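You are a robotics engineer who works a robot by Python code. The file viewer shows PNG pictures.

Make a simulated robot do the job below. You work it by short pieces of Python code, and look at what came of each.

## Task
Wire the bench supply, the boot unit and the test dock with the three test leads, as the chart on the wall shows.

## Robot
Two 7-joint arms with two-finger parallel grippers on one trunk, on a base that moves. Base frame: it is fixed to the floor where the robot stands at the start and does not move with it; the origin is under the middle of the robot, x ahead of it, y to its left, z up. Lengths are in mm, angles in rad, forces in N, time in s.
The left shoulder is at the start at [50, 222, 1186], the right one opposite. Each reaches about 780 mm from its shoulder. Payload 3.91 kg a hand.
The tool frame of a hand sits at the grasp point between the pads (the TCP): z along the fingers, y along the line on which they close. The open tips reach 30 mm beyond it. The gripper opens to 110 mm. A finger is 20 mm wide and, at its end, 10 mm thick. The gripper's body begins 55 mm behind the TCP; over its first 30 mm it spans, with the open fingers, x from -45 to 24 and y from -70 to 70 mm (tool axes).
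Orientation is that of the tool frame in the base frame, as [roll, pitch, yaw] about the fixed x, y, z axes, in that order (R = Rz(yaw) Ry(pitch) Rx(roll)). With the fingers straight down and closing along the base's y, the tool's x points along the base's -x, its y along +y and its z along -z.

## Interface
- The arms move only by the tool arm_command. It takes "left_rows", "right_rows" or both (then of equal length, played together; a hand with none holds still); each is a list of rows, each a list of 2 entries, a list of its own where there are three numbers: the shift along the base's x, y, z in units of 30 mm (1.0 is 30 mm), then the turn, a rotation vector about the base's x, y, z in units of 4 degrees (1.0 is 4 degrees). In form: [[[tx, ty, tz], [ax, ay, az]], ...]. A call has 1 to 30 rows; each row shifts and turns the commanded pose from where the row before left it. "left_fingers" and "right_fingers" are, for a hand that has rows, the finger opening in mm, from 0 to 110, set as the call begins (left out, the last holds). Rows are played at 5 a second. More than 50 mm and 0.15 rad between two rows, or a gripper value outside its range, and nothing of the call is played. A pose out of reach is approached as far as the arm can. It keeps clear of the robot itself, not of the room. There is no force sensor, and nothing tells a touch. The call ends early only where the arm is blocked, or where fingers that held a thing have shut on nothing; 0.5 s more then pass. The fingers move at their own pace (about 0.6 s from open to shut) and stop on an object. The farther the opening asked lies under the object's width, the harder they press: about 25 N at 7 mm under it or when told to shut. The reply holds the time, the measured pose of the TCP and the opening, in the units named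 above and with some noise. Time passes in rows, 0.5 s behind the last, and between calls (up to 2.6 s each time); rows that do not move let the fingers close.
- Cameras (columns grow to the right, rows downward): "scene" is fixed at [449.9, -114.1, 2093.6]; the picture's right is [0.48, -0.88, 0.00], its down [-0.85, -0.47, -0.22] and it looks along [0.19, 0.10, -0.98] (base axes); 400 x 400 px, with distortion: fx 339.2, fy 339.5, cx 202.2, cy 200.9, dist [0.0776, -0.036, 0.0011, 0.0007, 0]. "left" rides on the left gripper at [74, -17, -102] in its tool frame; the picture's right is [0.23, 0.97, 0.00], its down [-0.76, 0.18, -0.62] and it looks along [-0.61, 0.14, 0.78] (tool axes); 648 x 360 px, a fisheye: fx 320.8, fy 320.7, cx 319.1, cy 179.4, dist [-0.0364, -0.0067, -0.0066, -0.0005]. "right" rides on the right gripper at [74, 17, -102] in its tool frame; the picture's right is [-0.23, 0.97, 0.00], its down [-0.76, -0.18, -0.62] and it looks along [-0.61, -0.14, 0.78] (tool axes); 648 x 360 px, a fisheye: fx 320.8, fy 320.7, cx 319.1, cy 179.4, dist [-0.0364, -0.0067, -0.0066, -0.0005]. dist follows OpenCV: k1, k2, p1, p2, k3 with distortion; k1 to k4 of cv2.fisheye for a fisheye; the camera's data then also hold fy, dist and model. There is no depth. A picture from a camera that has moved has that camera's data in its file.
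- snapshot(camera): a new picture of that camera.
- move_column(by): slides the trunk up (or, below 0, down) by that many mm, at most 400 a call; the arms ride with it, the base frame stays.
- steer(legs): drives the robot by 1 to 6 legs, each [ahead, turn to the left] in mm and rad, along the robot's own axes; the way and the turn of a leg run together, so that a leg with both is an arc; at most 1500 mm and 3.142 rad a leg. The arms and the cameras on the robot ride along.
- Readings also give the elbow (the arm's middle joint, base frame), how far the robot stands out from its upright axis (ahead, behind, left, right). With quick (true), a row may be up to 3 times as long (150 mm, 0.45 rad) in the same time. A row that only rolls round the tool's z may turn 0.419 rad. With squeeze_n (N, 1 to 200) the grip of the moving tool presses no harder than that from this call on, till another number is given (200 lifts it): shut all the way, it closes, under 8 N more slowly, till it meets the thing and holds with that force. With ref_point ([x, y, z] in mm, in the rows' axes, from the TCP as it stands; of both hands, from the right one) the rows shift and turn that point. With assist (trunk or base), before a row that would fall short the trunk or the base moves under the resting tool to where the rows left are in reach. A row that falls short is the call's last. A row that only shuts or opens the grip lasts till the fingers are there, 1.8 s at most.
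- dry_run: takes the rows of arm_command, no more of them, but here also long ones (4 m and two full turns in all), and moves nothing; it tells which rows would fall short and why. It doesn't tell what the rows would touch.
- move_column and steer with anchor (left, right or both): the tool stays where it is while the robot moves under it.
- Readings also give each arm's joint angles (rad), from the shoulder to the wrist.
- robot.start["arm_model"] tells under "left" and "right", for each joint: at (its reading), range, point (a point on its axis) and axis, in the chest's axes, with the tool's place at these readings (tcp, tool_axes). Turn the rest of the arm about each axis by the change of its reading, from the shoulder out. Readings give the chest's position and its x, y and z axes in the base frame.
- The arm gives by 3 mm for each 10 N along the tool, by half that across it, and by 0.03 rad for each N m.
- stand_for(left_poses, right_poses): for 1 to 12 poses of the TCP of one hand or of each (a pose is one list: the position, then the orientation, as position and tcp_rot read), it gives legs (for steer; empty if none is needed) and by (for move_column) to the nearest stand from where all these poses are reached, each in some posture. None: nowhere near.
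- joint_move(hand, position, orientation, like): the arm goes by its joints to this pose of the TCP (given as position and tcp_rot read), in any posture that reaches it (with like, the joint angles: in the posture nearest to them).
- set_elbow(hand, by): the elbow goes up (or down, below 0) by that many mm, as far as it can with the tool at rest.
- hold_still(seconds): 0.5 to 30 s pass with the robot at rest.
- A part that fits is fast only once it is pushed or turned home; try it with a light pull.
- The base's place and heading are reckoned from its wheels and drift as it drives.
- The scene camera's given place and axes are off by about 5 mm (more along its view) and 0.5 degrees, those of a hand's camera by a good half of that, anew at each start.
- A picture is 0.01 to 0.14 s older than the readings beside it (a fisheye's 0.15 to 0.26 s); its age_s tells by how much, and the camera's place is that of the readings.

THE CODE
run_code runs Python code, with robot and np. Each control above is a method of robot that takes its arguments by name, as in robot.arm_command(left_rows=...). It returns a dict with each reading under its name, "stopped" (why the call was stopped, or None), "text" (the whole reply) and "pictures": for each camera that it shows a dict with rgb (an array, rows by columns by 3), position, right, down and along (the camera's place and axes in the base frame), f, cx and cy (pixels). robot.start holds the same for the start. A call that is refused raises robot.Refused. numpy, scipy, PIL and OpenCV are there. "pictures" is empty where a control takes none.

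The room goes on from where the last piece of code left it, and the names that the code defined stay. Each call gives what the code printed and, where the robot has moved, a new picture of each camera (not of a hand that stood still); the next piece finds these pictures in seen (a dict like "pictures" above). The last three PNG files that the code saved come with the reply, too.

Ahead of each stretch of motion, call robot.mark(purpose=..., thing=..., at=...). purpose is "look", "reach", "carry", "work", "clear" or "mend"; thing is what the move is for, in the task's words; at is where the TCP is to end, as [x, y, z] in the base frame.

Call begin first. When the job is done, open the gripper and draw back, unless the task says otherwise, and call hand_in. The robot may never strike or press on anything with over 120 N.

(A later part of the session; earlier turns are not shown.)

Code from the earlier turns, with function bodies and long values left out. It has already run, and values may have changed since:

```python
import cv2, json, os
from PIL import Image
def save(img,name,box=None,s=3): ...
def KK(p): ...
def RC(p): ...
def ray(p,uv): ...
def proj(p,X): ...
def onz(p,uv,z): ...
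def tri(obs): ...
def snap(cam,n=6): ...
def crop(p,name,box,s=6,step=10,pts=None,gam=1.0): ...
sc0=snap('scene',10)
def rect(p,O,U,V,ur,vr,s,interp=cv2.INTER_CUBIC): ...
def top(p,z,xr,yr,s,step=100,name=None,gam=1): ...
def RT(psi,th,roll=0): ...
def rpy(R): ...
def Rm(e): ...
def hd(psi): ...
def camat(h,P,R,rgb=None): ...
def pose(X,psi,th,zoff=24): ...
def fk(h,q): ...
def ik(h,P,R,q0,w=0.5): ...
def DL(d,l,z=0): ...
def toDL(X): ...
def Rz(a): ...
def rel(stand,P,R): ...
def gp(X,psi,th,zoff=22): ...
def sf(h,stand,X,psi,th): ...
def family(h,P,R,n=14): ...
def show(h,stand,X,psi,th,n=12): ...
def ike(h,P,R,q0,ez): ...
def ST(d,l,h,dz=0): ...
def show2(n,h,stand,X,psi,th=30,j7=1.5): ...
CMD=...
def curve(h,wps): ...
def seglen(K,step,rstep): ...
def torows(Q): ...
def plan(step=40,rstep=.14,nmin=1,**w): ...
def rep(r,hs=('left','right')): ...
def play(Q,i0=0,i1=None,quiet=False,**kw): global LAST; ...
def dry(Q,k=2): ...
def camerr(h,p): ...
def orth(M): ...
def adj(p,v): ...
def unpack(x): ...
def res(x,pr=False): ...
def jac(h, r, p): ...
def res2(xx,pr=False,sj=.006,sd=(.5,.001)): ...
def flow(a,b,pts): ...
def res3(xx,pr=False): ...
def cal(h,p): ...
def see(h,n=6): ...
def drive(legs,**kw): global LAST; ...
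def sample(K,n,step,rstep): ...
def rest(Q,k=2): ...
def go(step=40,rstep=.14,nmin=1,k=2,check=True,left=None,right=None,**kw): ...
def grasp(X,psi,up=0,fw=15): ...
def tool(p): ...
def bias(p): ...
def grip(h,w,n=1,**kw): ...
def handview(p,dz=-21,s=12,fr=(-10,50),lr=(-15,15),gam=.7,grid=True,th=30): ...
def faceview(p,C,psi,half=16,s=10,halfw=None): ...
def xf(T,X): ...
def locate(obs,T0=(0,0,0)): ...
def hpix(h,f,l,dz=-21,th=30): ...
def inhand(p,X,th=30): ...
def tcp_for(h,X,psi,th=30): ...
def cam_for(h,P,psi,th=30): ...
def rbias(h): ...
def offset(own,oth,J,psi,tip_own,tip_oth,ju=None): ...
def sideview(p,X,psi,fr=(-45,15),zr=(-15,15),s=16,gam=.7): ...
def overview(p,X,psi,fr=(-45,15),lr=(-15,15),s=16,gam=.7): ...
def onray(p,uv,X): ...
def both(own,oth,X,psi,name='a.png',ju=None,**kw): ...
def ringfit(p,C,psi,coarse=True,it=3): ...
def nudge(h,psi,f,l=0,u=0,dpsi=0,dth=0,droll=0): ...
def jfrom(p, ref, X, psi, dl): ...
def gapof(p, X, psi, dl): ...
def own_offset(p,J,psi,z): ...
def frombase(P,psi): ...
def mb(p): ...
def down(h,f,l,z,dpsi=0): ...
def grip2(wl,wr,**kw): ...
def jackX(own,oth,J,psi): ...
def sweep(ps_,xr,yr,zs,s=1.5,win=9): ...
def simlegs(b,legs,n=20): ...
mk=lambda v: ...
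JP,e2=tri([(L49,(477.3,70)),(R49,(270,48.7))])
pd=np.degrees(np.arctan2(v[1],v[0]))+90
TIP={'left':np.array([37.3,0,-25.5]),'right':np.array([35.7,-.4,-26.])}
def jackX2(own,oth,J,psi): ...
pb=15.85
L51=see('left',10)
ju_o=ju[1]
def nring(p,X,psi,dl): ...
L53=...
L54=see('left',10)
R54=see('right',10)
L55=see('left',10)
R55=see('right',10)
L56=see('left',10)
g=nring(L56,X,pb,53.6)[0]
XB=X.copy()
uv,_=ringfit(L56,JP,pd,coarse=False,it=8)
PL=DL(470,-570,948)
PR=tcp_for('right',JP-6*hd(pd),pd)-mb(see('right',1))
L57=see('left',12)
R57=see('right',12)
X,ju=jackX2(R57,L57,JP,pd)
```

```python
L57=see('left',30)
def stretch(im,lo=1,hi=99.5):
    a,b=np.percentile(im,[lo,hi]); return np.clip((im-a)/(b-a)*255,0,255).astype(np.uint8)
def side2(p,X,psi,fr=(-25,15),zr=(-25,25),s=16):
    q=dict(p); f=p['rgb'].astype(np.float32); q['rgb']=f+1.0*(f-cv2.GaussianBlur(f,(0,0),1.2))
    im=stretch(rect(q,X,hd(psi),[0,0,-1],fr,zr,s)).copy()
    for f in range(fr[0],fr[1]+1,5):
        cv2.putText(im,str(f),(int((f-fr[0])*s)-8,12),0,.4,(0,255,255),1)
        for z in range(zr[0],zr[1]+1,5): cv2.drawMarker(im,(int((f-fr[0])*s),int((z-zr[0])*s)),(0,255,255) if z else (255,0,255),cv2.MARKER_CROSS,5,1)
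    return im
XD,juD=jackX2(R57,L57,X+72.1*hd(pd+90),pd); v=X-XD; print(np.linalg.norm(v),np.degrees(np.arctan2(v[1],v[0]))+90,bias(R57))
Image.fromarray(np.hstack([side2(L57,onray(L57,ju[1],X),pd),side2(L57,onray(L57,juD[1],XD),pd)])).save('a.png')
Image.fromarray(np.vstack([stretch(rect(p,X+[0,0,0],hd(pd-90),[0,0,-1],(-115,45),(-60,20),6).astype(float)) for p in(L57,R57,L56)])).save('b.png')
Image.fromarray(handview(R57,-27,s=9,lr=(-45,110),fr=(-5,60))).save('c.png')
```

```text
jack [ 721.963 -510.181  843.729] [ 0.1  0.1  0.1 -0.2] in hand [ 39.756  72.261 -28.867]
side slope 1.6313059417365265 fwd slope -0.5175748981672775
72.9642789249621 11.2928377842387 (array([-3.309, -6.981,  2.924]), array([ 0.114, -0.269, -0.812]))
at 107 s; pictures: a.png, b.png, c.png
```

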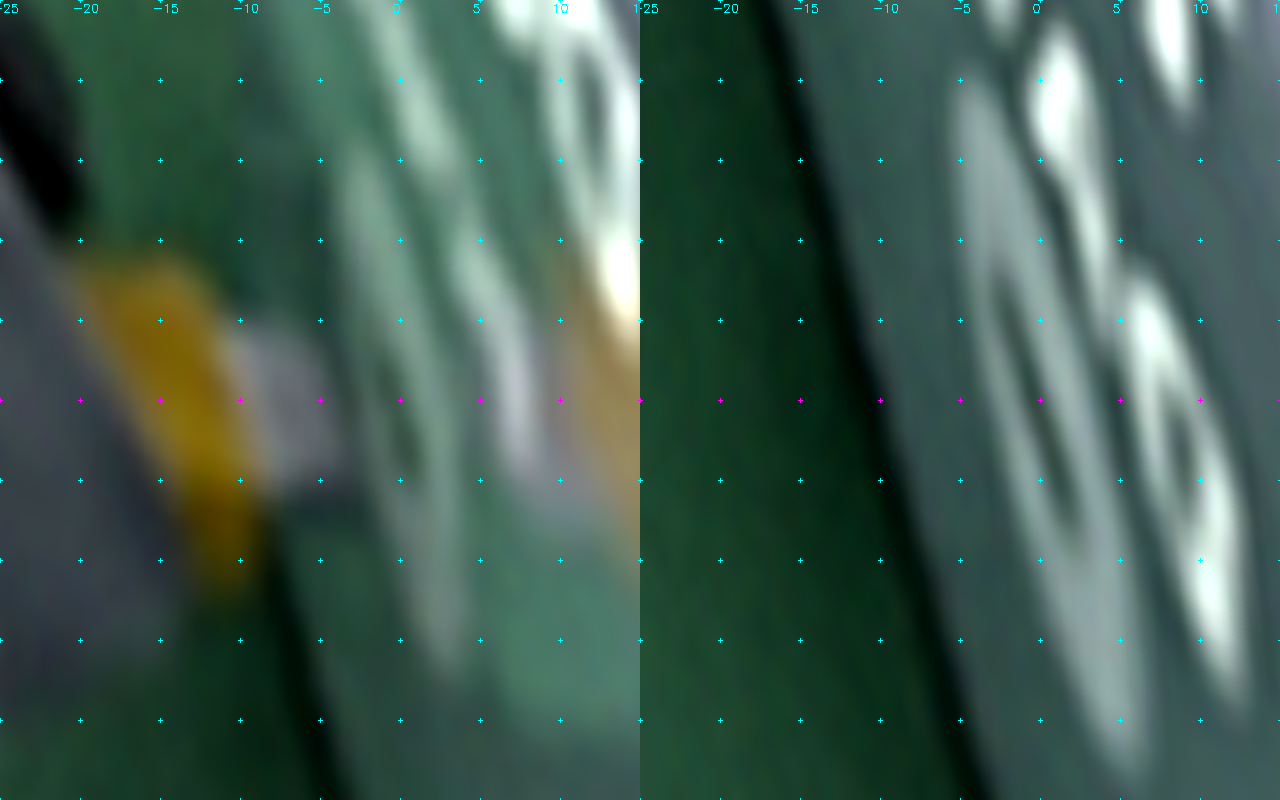

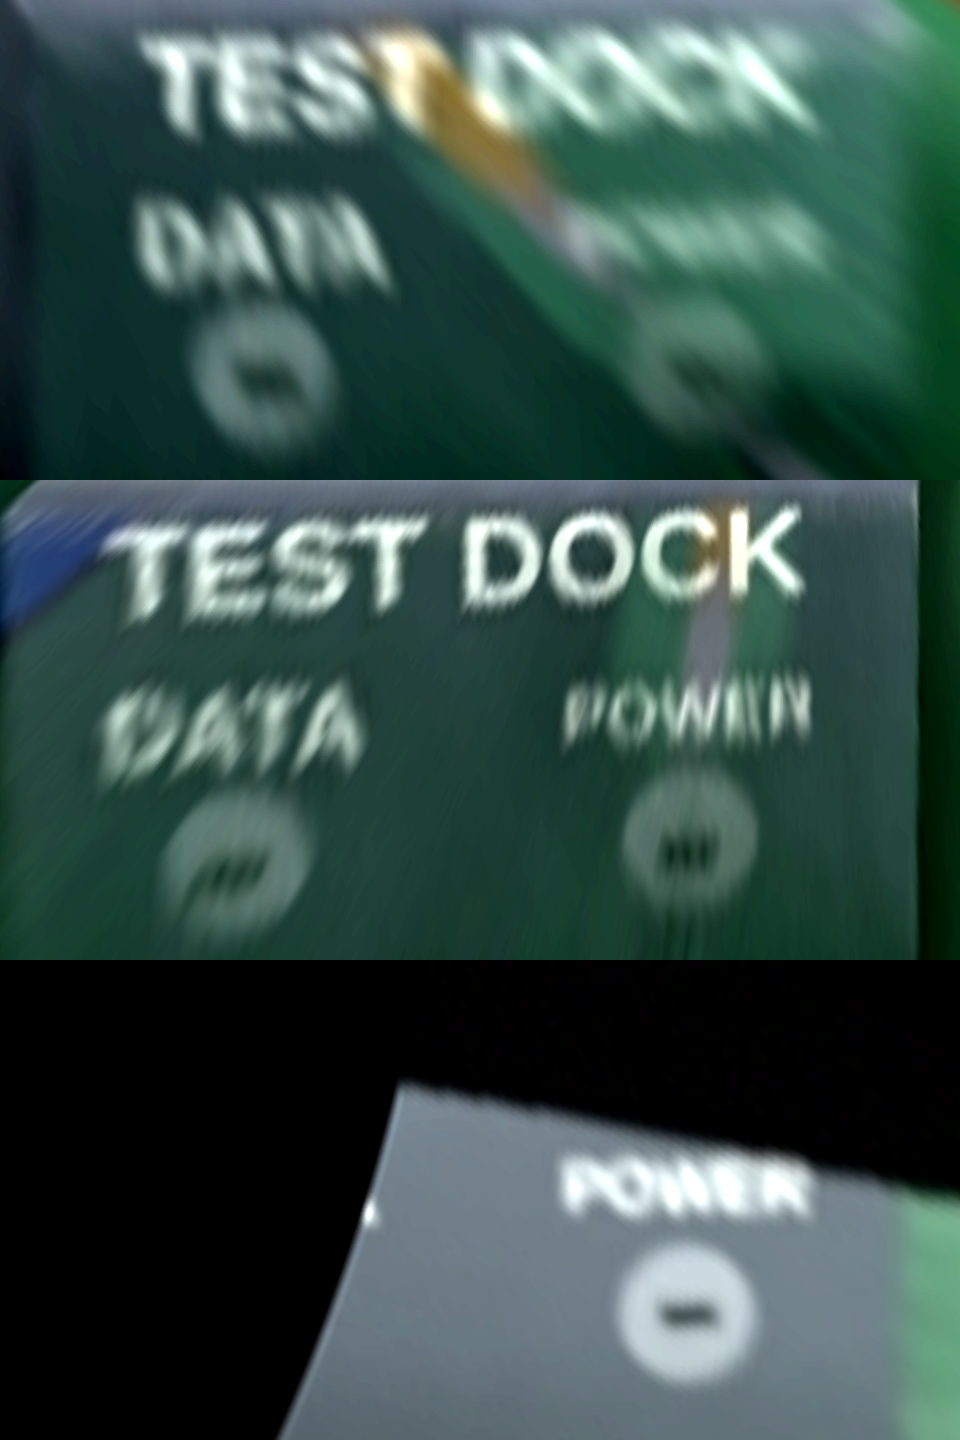

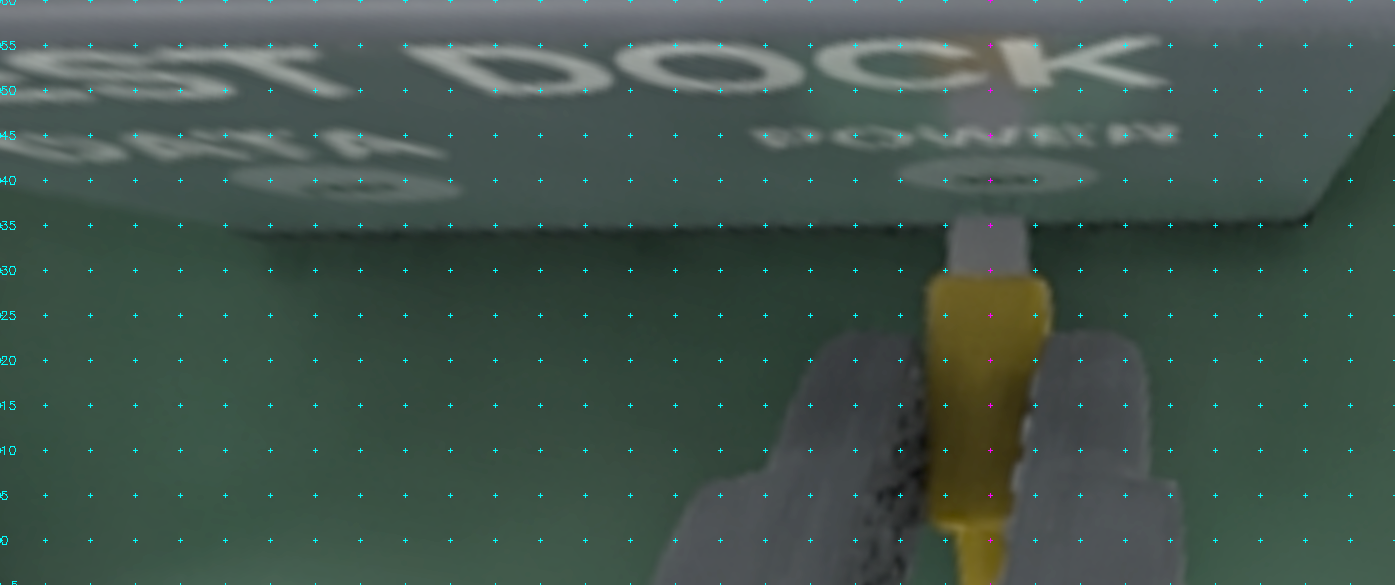

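```python
pd=11.3; TIP['right']=np.array([36.2,.4,-28.5])
w=nudge('right',pd,2.3,-1.15,-.55,.85)
robot.mark(purpose='work',thing='yellow test lead into POWER',at=list(w[0]+9*hd(pd)))
r=go(right=[w],nmin=2,k=2)
L58=see('left',30); R58=see('right',12)
ju=[nring(R58,X,pd,72.9)[1],ringfit(L58,X,pd,coarse=False,it=6)[0]]; print(ju)
Image.fromarray(np.hstack([side2(L58,onray(L58,ju[1],X),pd),handview(R58,-28.5,s=16,lr=(-20,20),fr=(5,55))])).save('a.png')
```

```text
t 108.0 stopped None base [108.2, -460.0, -0.096] chest [108.7, -458.6, 1185.1]
  left [620.2, -405.4, 946.4] err [ 1.3 -2.  -1.6] [ 0.08 -0.18 -0.08] w 31.9 q [ 1.72  0.4  -1.99  1.76 -2.04  1.3   1.87] elb [465.9, -172.1, 1213.7]
  right [699.0, -588.3, 870.8] err [-2.7 -5.6  2. ] [-0.07 -0.27 -0.79] w 12.1 q [ 1.42  0.35 -1.85  1.26 -2.04  0.82  0.88] elb [409.6, -795.6, 1137.4]
[array([299.093,  84.755]), array([529.537, 126.534])]
at 108 s; pictures: scene, a.png
```

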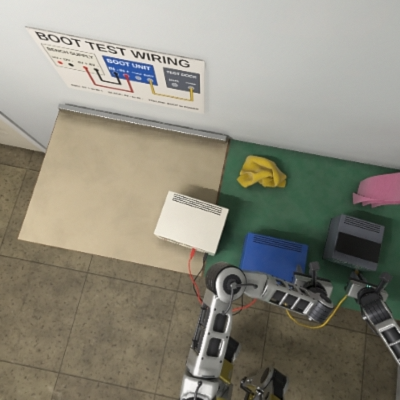

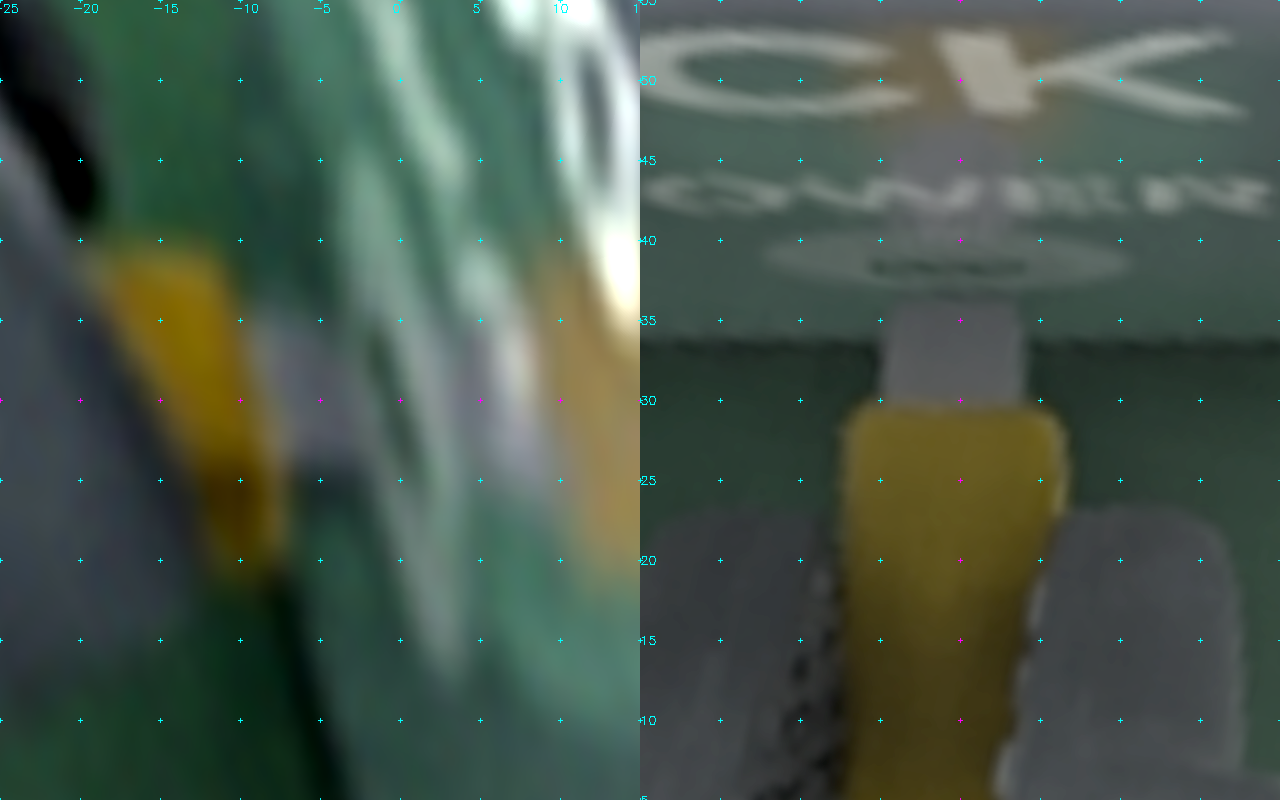

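```python
r=go(right=[nudge('right',pd,1,.2,.3),nudge('right',pd,7.5,.2,.3)],step=3,k=1)
L59=see('left',20); R59=see('right',12); ju_o=ju[1]
for p in(R58,R59): print(nring(p,X,pd,72.9)[0])
Image.fromarray(np.hstack([side2(L59,onray(L59,ju_o,X),pd),handview(R59,-28.5,s=16,lr=(-20,20),fr=(0,50))])).save('a.png')
print(flow(L58,L59,[(418,86),(475,97),(310,22)]))
```

```text
t 109.1 stopped None base [108.1, -460.0, -0.096] chest [107.8, -459.9, 1185.5]
  left [619.3, -406.0, 948.0] err [ 0.4 -2.6  0. ] [ 0.11 -0.29 -0.08] w 31.9 q [ 1.72  0.4  -1.99  1.76 -2.04  1.3   1.87] elb [465.9, -172.1, 1213.7]
  right [701.3, -588.3, 871.7] err [-7.8 -7.2  2.6] [-0.16  0.12 -0.84] w 12.1 q [ 1.42  0.33 -1.85  1.23 -2.01  0.83  0.85] elb [412.9, -792.5, 1136.7]
[ 40.351   1.619 -28.521]
[ 34.882   0.387 -28.503]
[[ 0.057 -0.379]
 [-0.253 -0.843]
 [ 0.553 -0.875]]
at 109 s; pictures: scene, right, a.png
```

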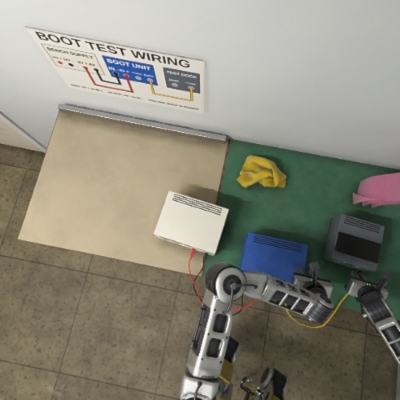

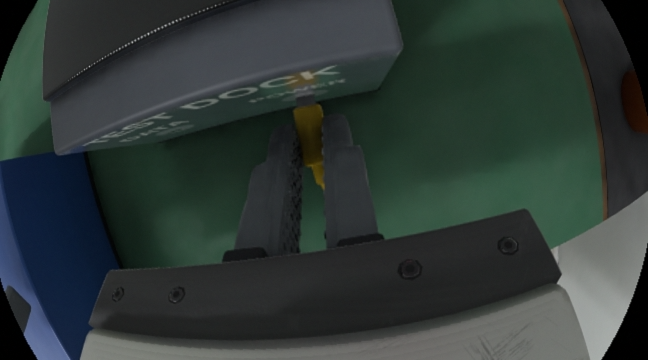

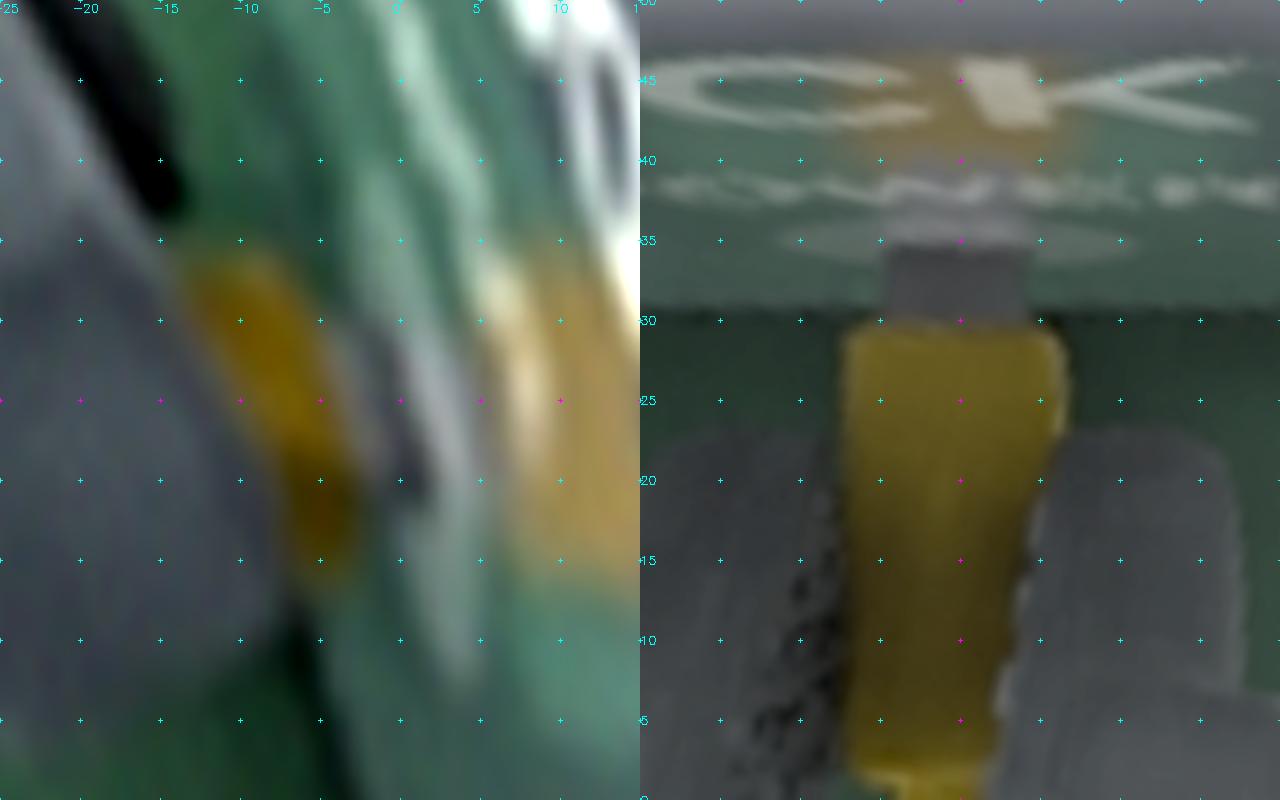

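```python
r=go(right=[nudge('right',pd,7,0,0)],step=3,k=1)
L60=see('left',20); R60=see('right',12)
Image.fromarray(np.hstack([side2(L60,onray(L60,ju_o,X),pd),handview(R60,-28.5,s=16,lr=(-20,20),fr=(0,50))])).save('a.png')
print(flow(L58,L60,[(418,86),(475,97),(310,22)]))
```

```text
t 110.2 stopped None base [108.2, -460.0, -0.096] chest [107.6, -460.0, 1185.4]
  left [619.3, -405.8, 948.2] err [ 0.4 -2.4  0.2] [ 0.11 -0.29 -0.08] w 31.9 q [ 1.72  0.4  -1.99  1.76 -2.04  1.3   1.87] elb [465.9, -172.1, 1213.7]
  right [706.5, -587.2, 870.3] err [-9.4 -7.5  1.2] [-0.08  0.31 -0.84] w 12.1 q [ 1.42  0.31 -1.84  1.19 -1.99  0.83  0.82] elb [414.6, -786.2, 1136.6]
[[-0.192 -0.186]
 [-0.249 -0.429]
 [ 0.721 -0.543]]
at 110 s; pictures: scene, right, a.png
```

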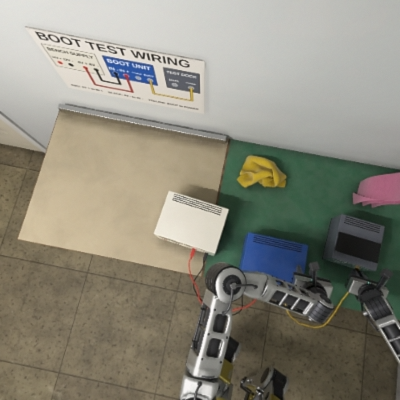

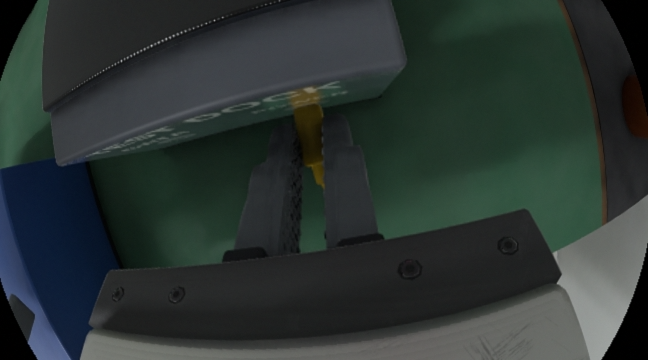

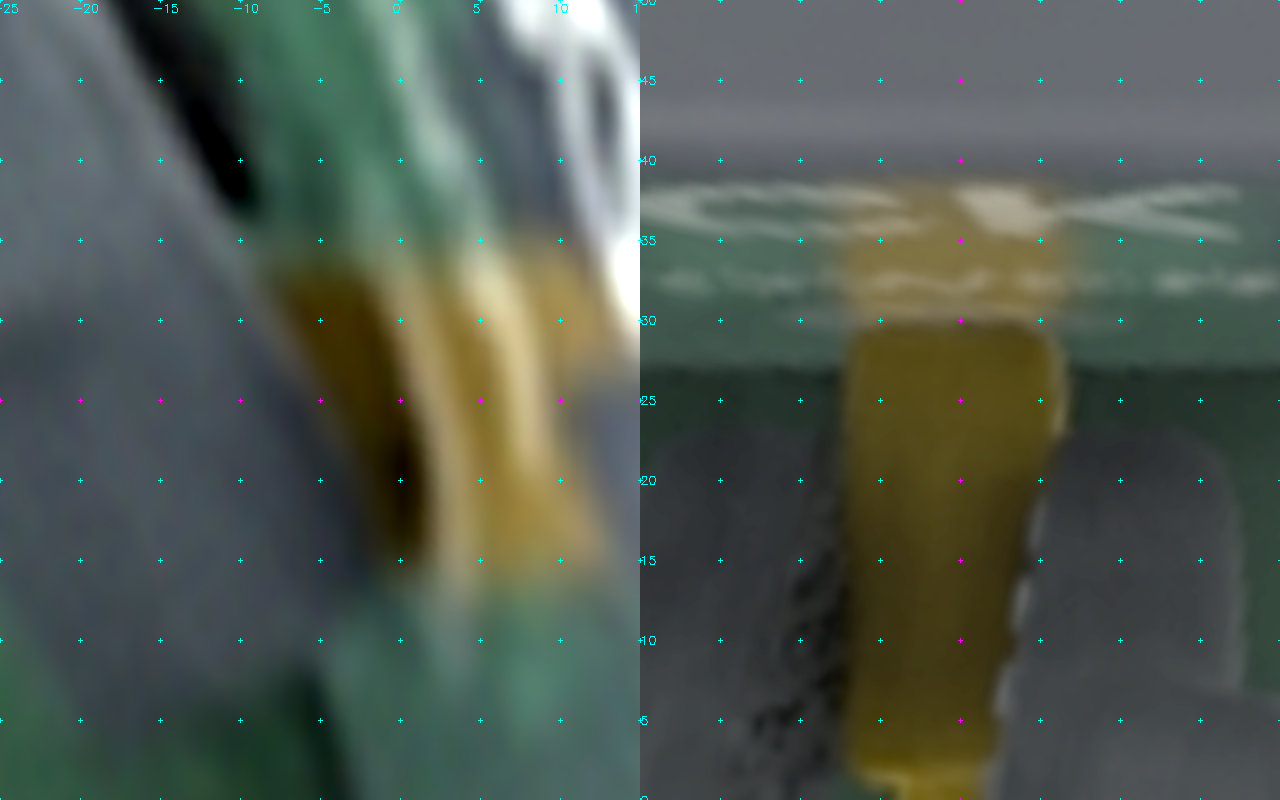

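```python
r=go(right=[nudge('right',pd,2.6,0,0)],step=3,k=1)
R61=see('right',12)
r=go(right=[nudge('right',pd,-9.3,0,0)],step=4,k=1)
L62=see('left',12); R62=see('right',12)
Image.fromarray(np.hstack([handview(p,-28.5,s=14,lr=(-15,15),fr=(0,50)) for p in(R60,R61,R62)])).save('a.png')
print(flow(L58,L62,[(418,86),(475,97),(310,22)]))
```

```text
t 110.7 stopped None base [108.1, -460.0, -0.096] chest [107.4, -459.4, 1183.7]
  left [619.3, -406.3, 949.1] err [ 0.4 -2.9  1.1] [ 0.11 -0.29 -0.08] w 31.9 q [ 1.72  0.4  -1.99  1.76 -2.04  1.3   1.87] elb [465.9, -172.1, 1213.7]
  right [706.7, -587.1, 870.5] err [-11.8  -7.9   1.4] [-0.31  0.61 -0.98] w 12.1 q [ 1.42  0.31 -1.84  1.18 -1.98  0.83  0.81] elb [411.4, -782.4, 1135.1]
t 111.8 stopped None base [108.4, -460.0, -0.096] chest [109.3, -459.6, 1184.3]
  left [621.4, -405.9, 946.9] err [ 2.5 -2.5 -1.1] [ 0.08 -0.18 -0.08] w 31.9 q [ 1.72  0.4  -1.99  1.76 -2.04  1.3   1.87] elb [468.3, -170.9, 1220.2]
  right [706.1, -587.3, 869.8] err [-3.3 -6.3  0.7] [-0.04 -0.68 -0.87] w 12.1 q [ 1.42  0.33 -1.84  1.22 -2.02  0.82  0.85] elb [418.5, -787.6, 1134.7]
[[0.05  0.835]
 [0.045 0.606]
 [0.07  0.71 ]]
at 112 s; pictures: scene, a.png
```

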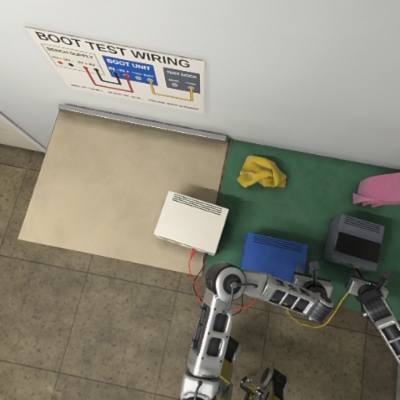

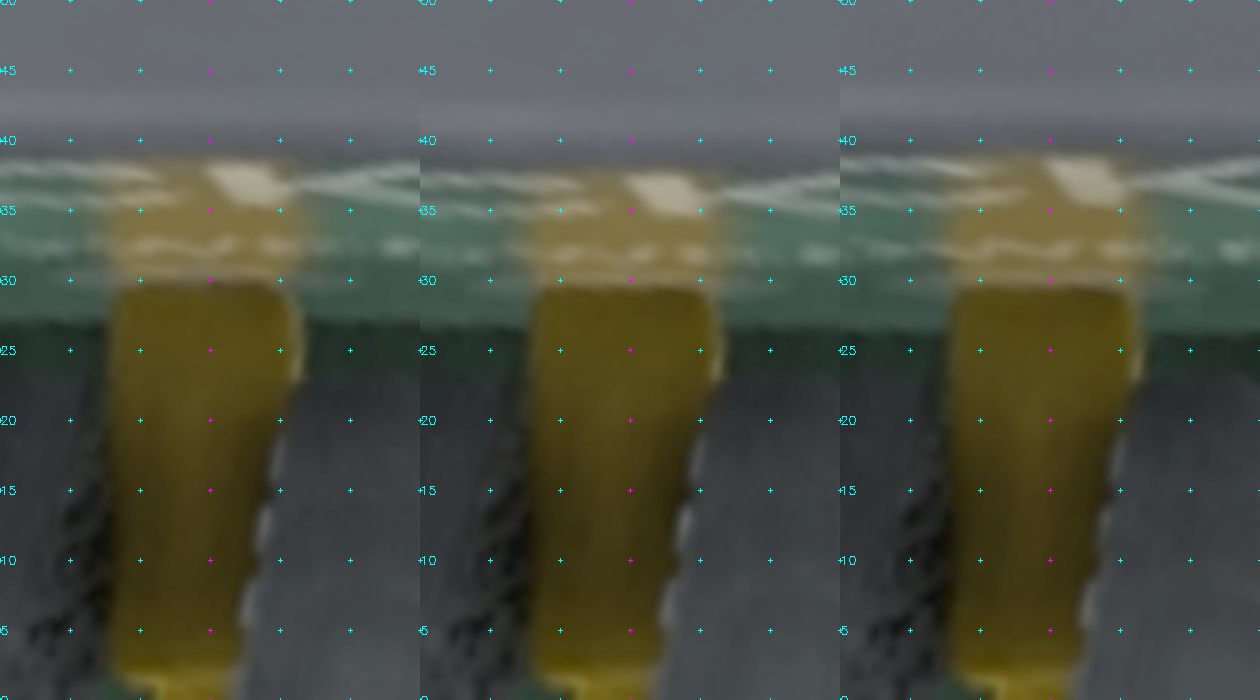

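```python
PR=DL(420,-760,1010); PL=DL(360,-490,1020)
robot.mark(purpose='clear',thing='yellow test lead in POWER',at=list(PR))
r=grip('right',30,quiet=True)
r=go(right=[(CMD['right']['P']-18*hd(pd)+[0,0,32],pd,30),(PR,pd,30)],left=[(CMD['left']['P']+[-20,0,25],pb,30),(PL,pb,30)],step=30,left_fingers=70,right_fingers=70)
L63=see('left',10); R63=see('right',10); sc63=see('scene',8)
Image.fromarray(np.vstack([crop(L63,None,(0,0,648,220),2,step=100),crop(R63,None,(0,0,648,220),2,step=100,gam=.8)])).save('a.png')
Image.fromarray(np.vstack([rect(L63,XB,hd(pb-90),-hd(pb),(-190,50),(-20,45),6),np.hstack([rect(L63,[520,-60,843.5],hd(10.5-90),-hd(10.5),(-60,60),(-20,45),6),rect(R63,X,hd(pd-90),-hd(pd),(-90,30),(-20,45),6)])])).save('b.png')
Image.fromarray(np.vstack([crop(p,None,(130,130,400,300),4,step=50) for p in(sc0,sc63)])).save('c.png')
```

```text
t 114.5 stopped None base [108.2, -460.0, -0.096] chest [108.8, -459.9, 1184.8]
  left [489.5, -361.8, 1017.3] err [-0.6 -1.9 -2.7] [ 0.08 -0.18 -0.08] w 69.8 q [ 1.91  0.6  -1.91  2.35 -1.93  1.55  2.13] elb [437.5, -113.2, 1262.3]
  right [623.7, -606.4, 1010.7] err [-4.4 -6.8  0.7] [-0.01 -0.38 -0.57] w 69.9 q [ 1.7   0.61 -1.77  1.8  -1.95  1.12  1.02] elb [374.3, -864.1, 1212.4]
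at 115 s; pictures: scene, right, left, a.png, b.png, c.png
```

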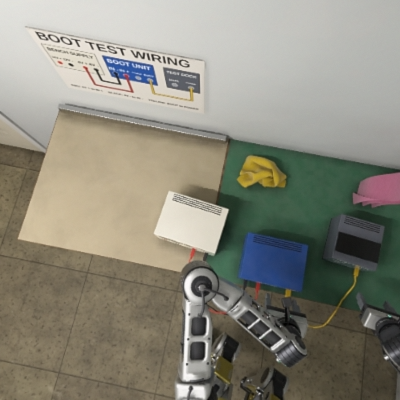

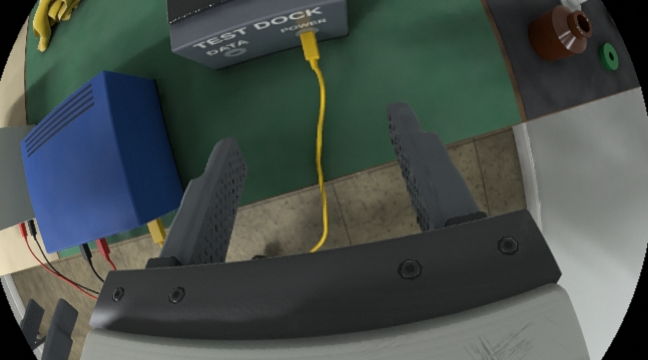

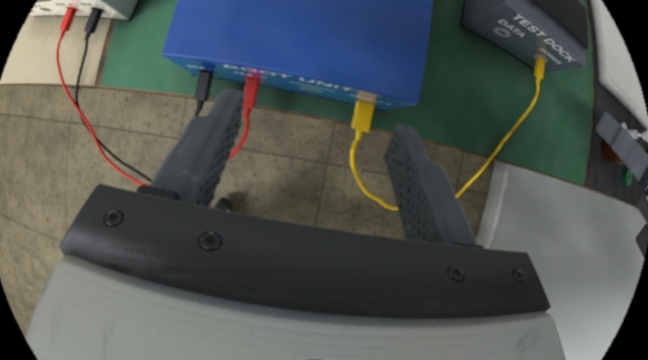

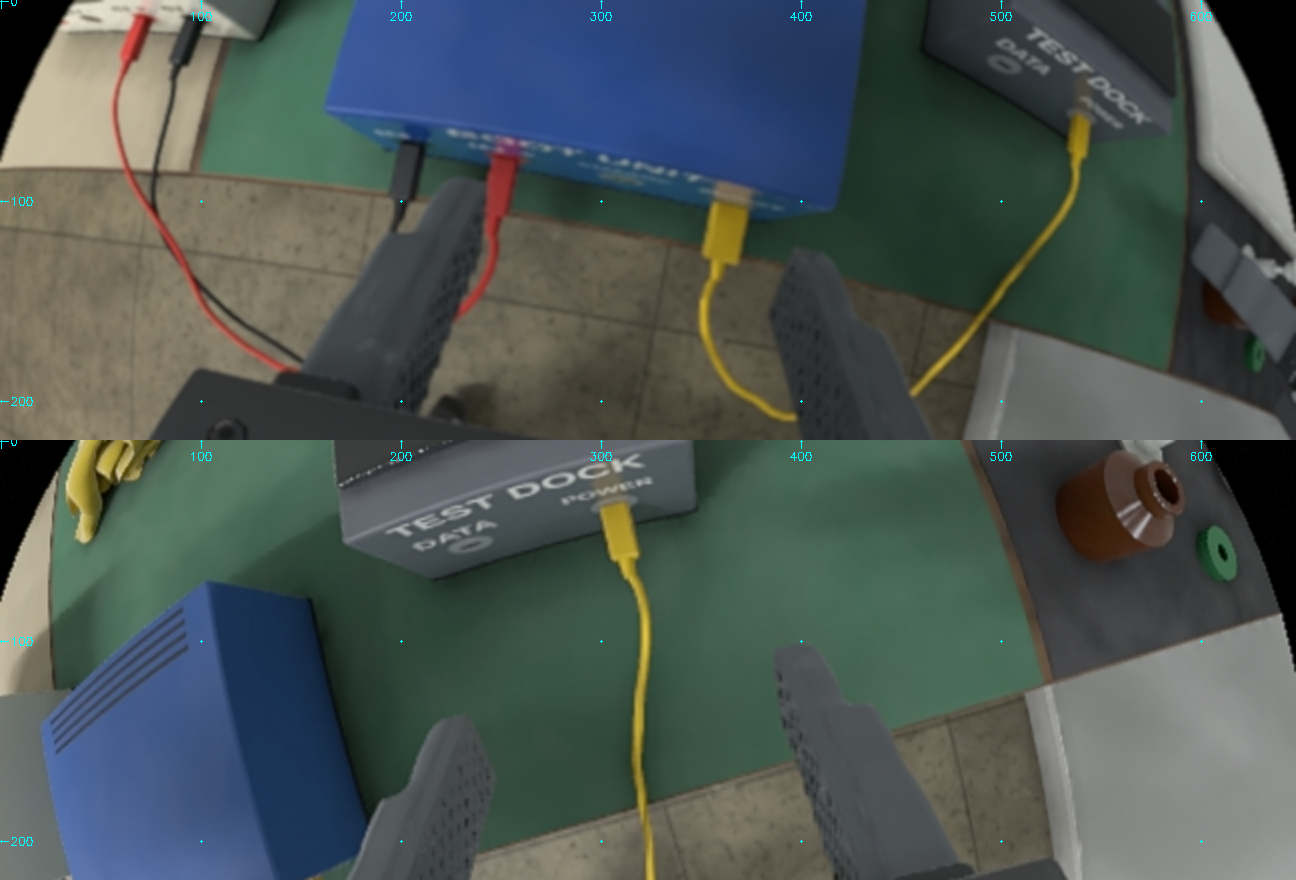

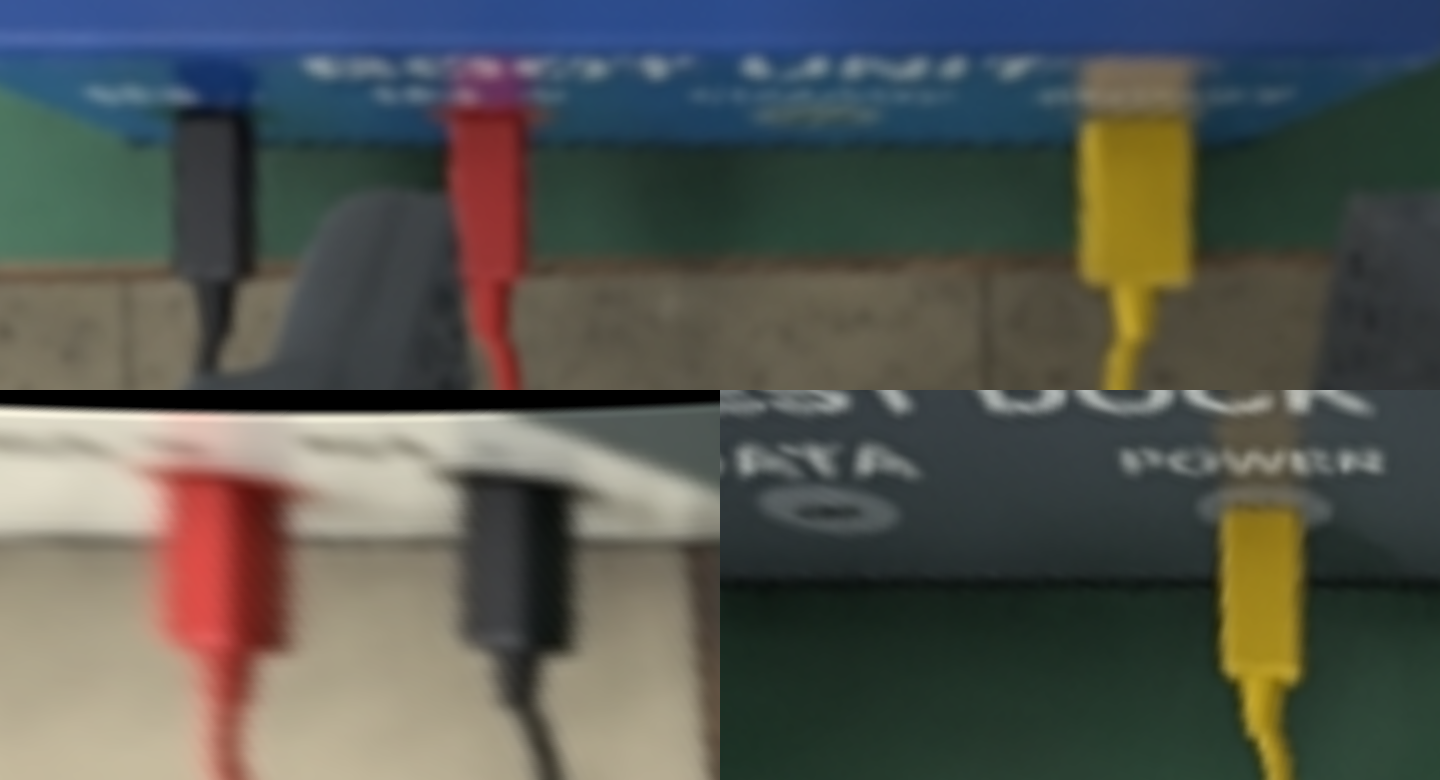

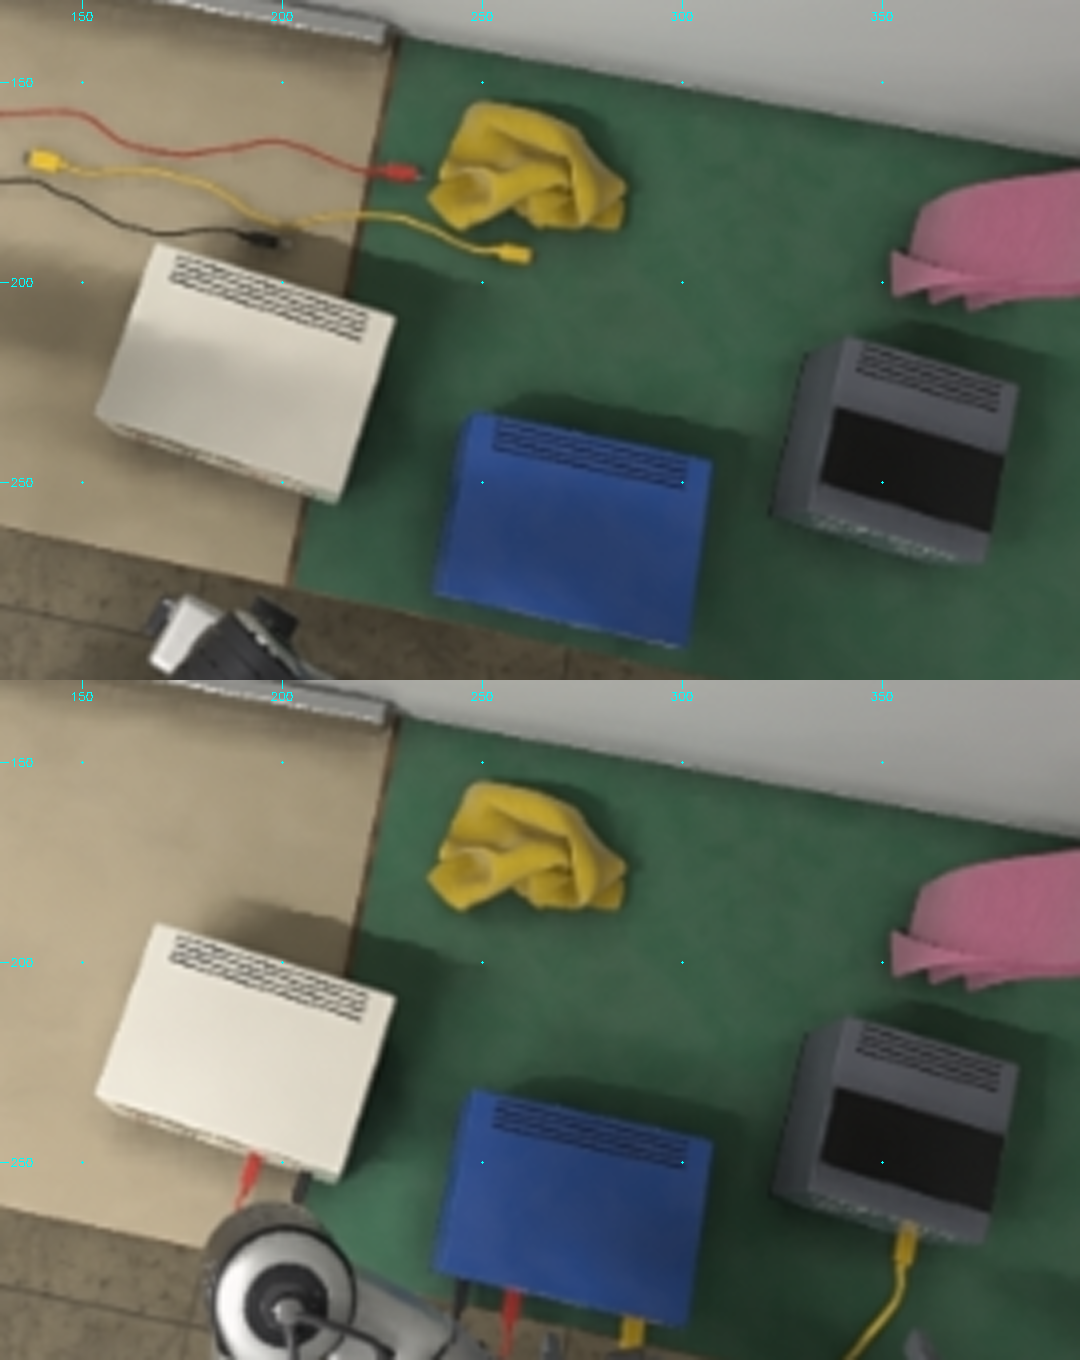

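Request:
hand_in()

```text
Handed in.
```

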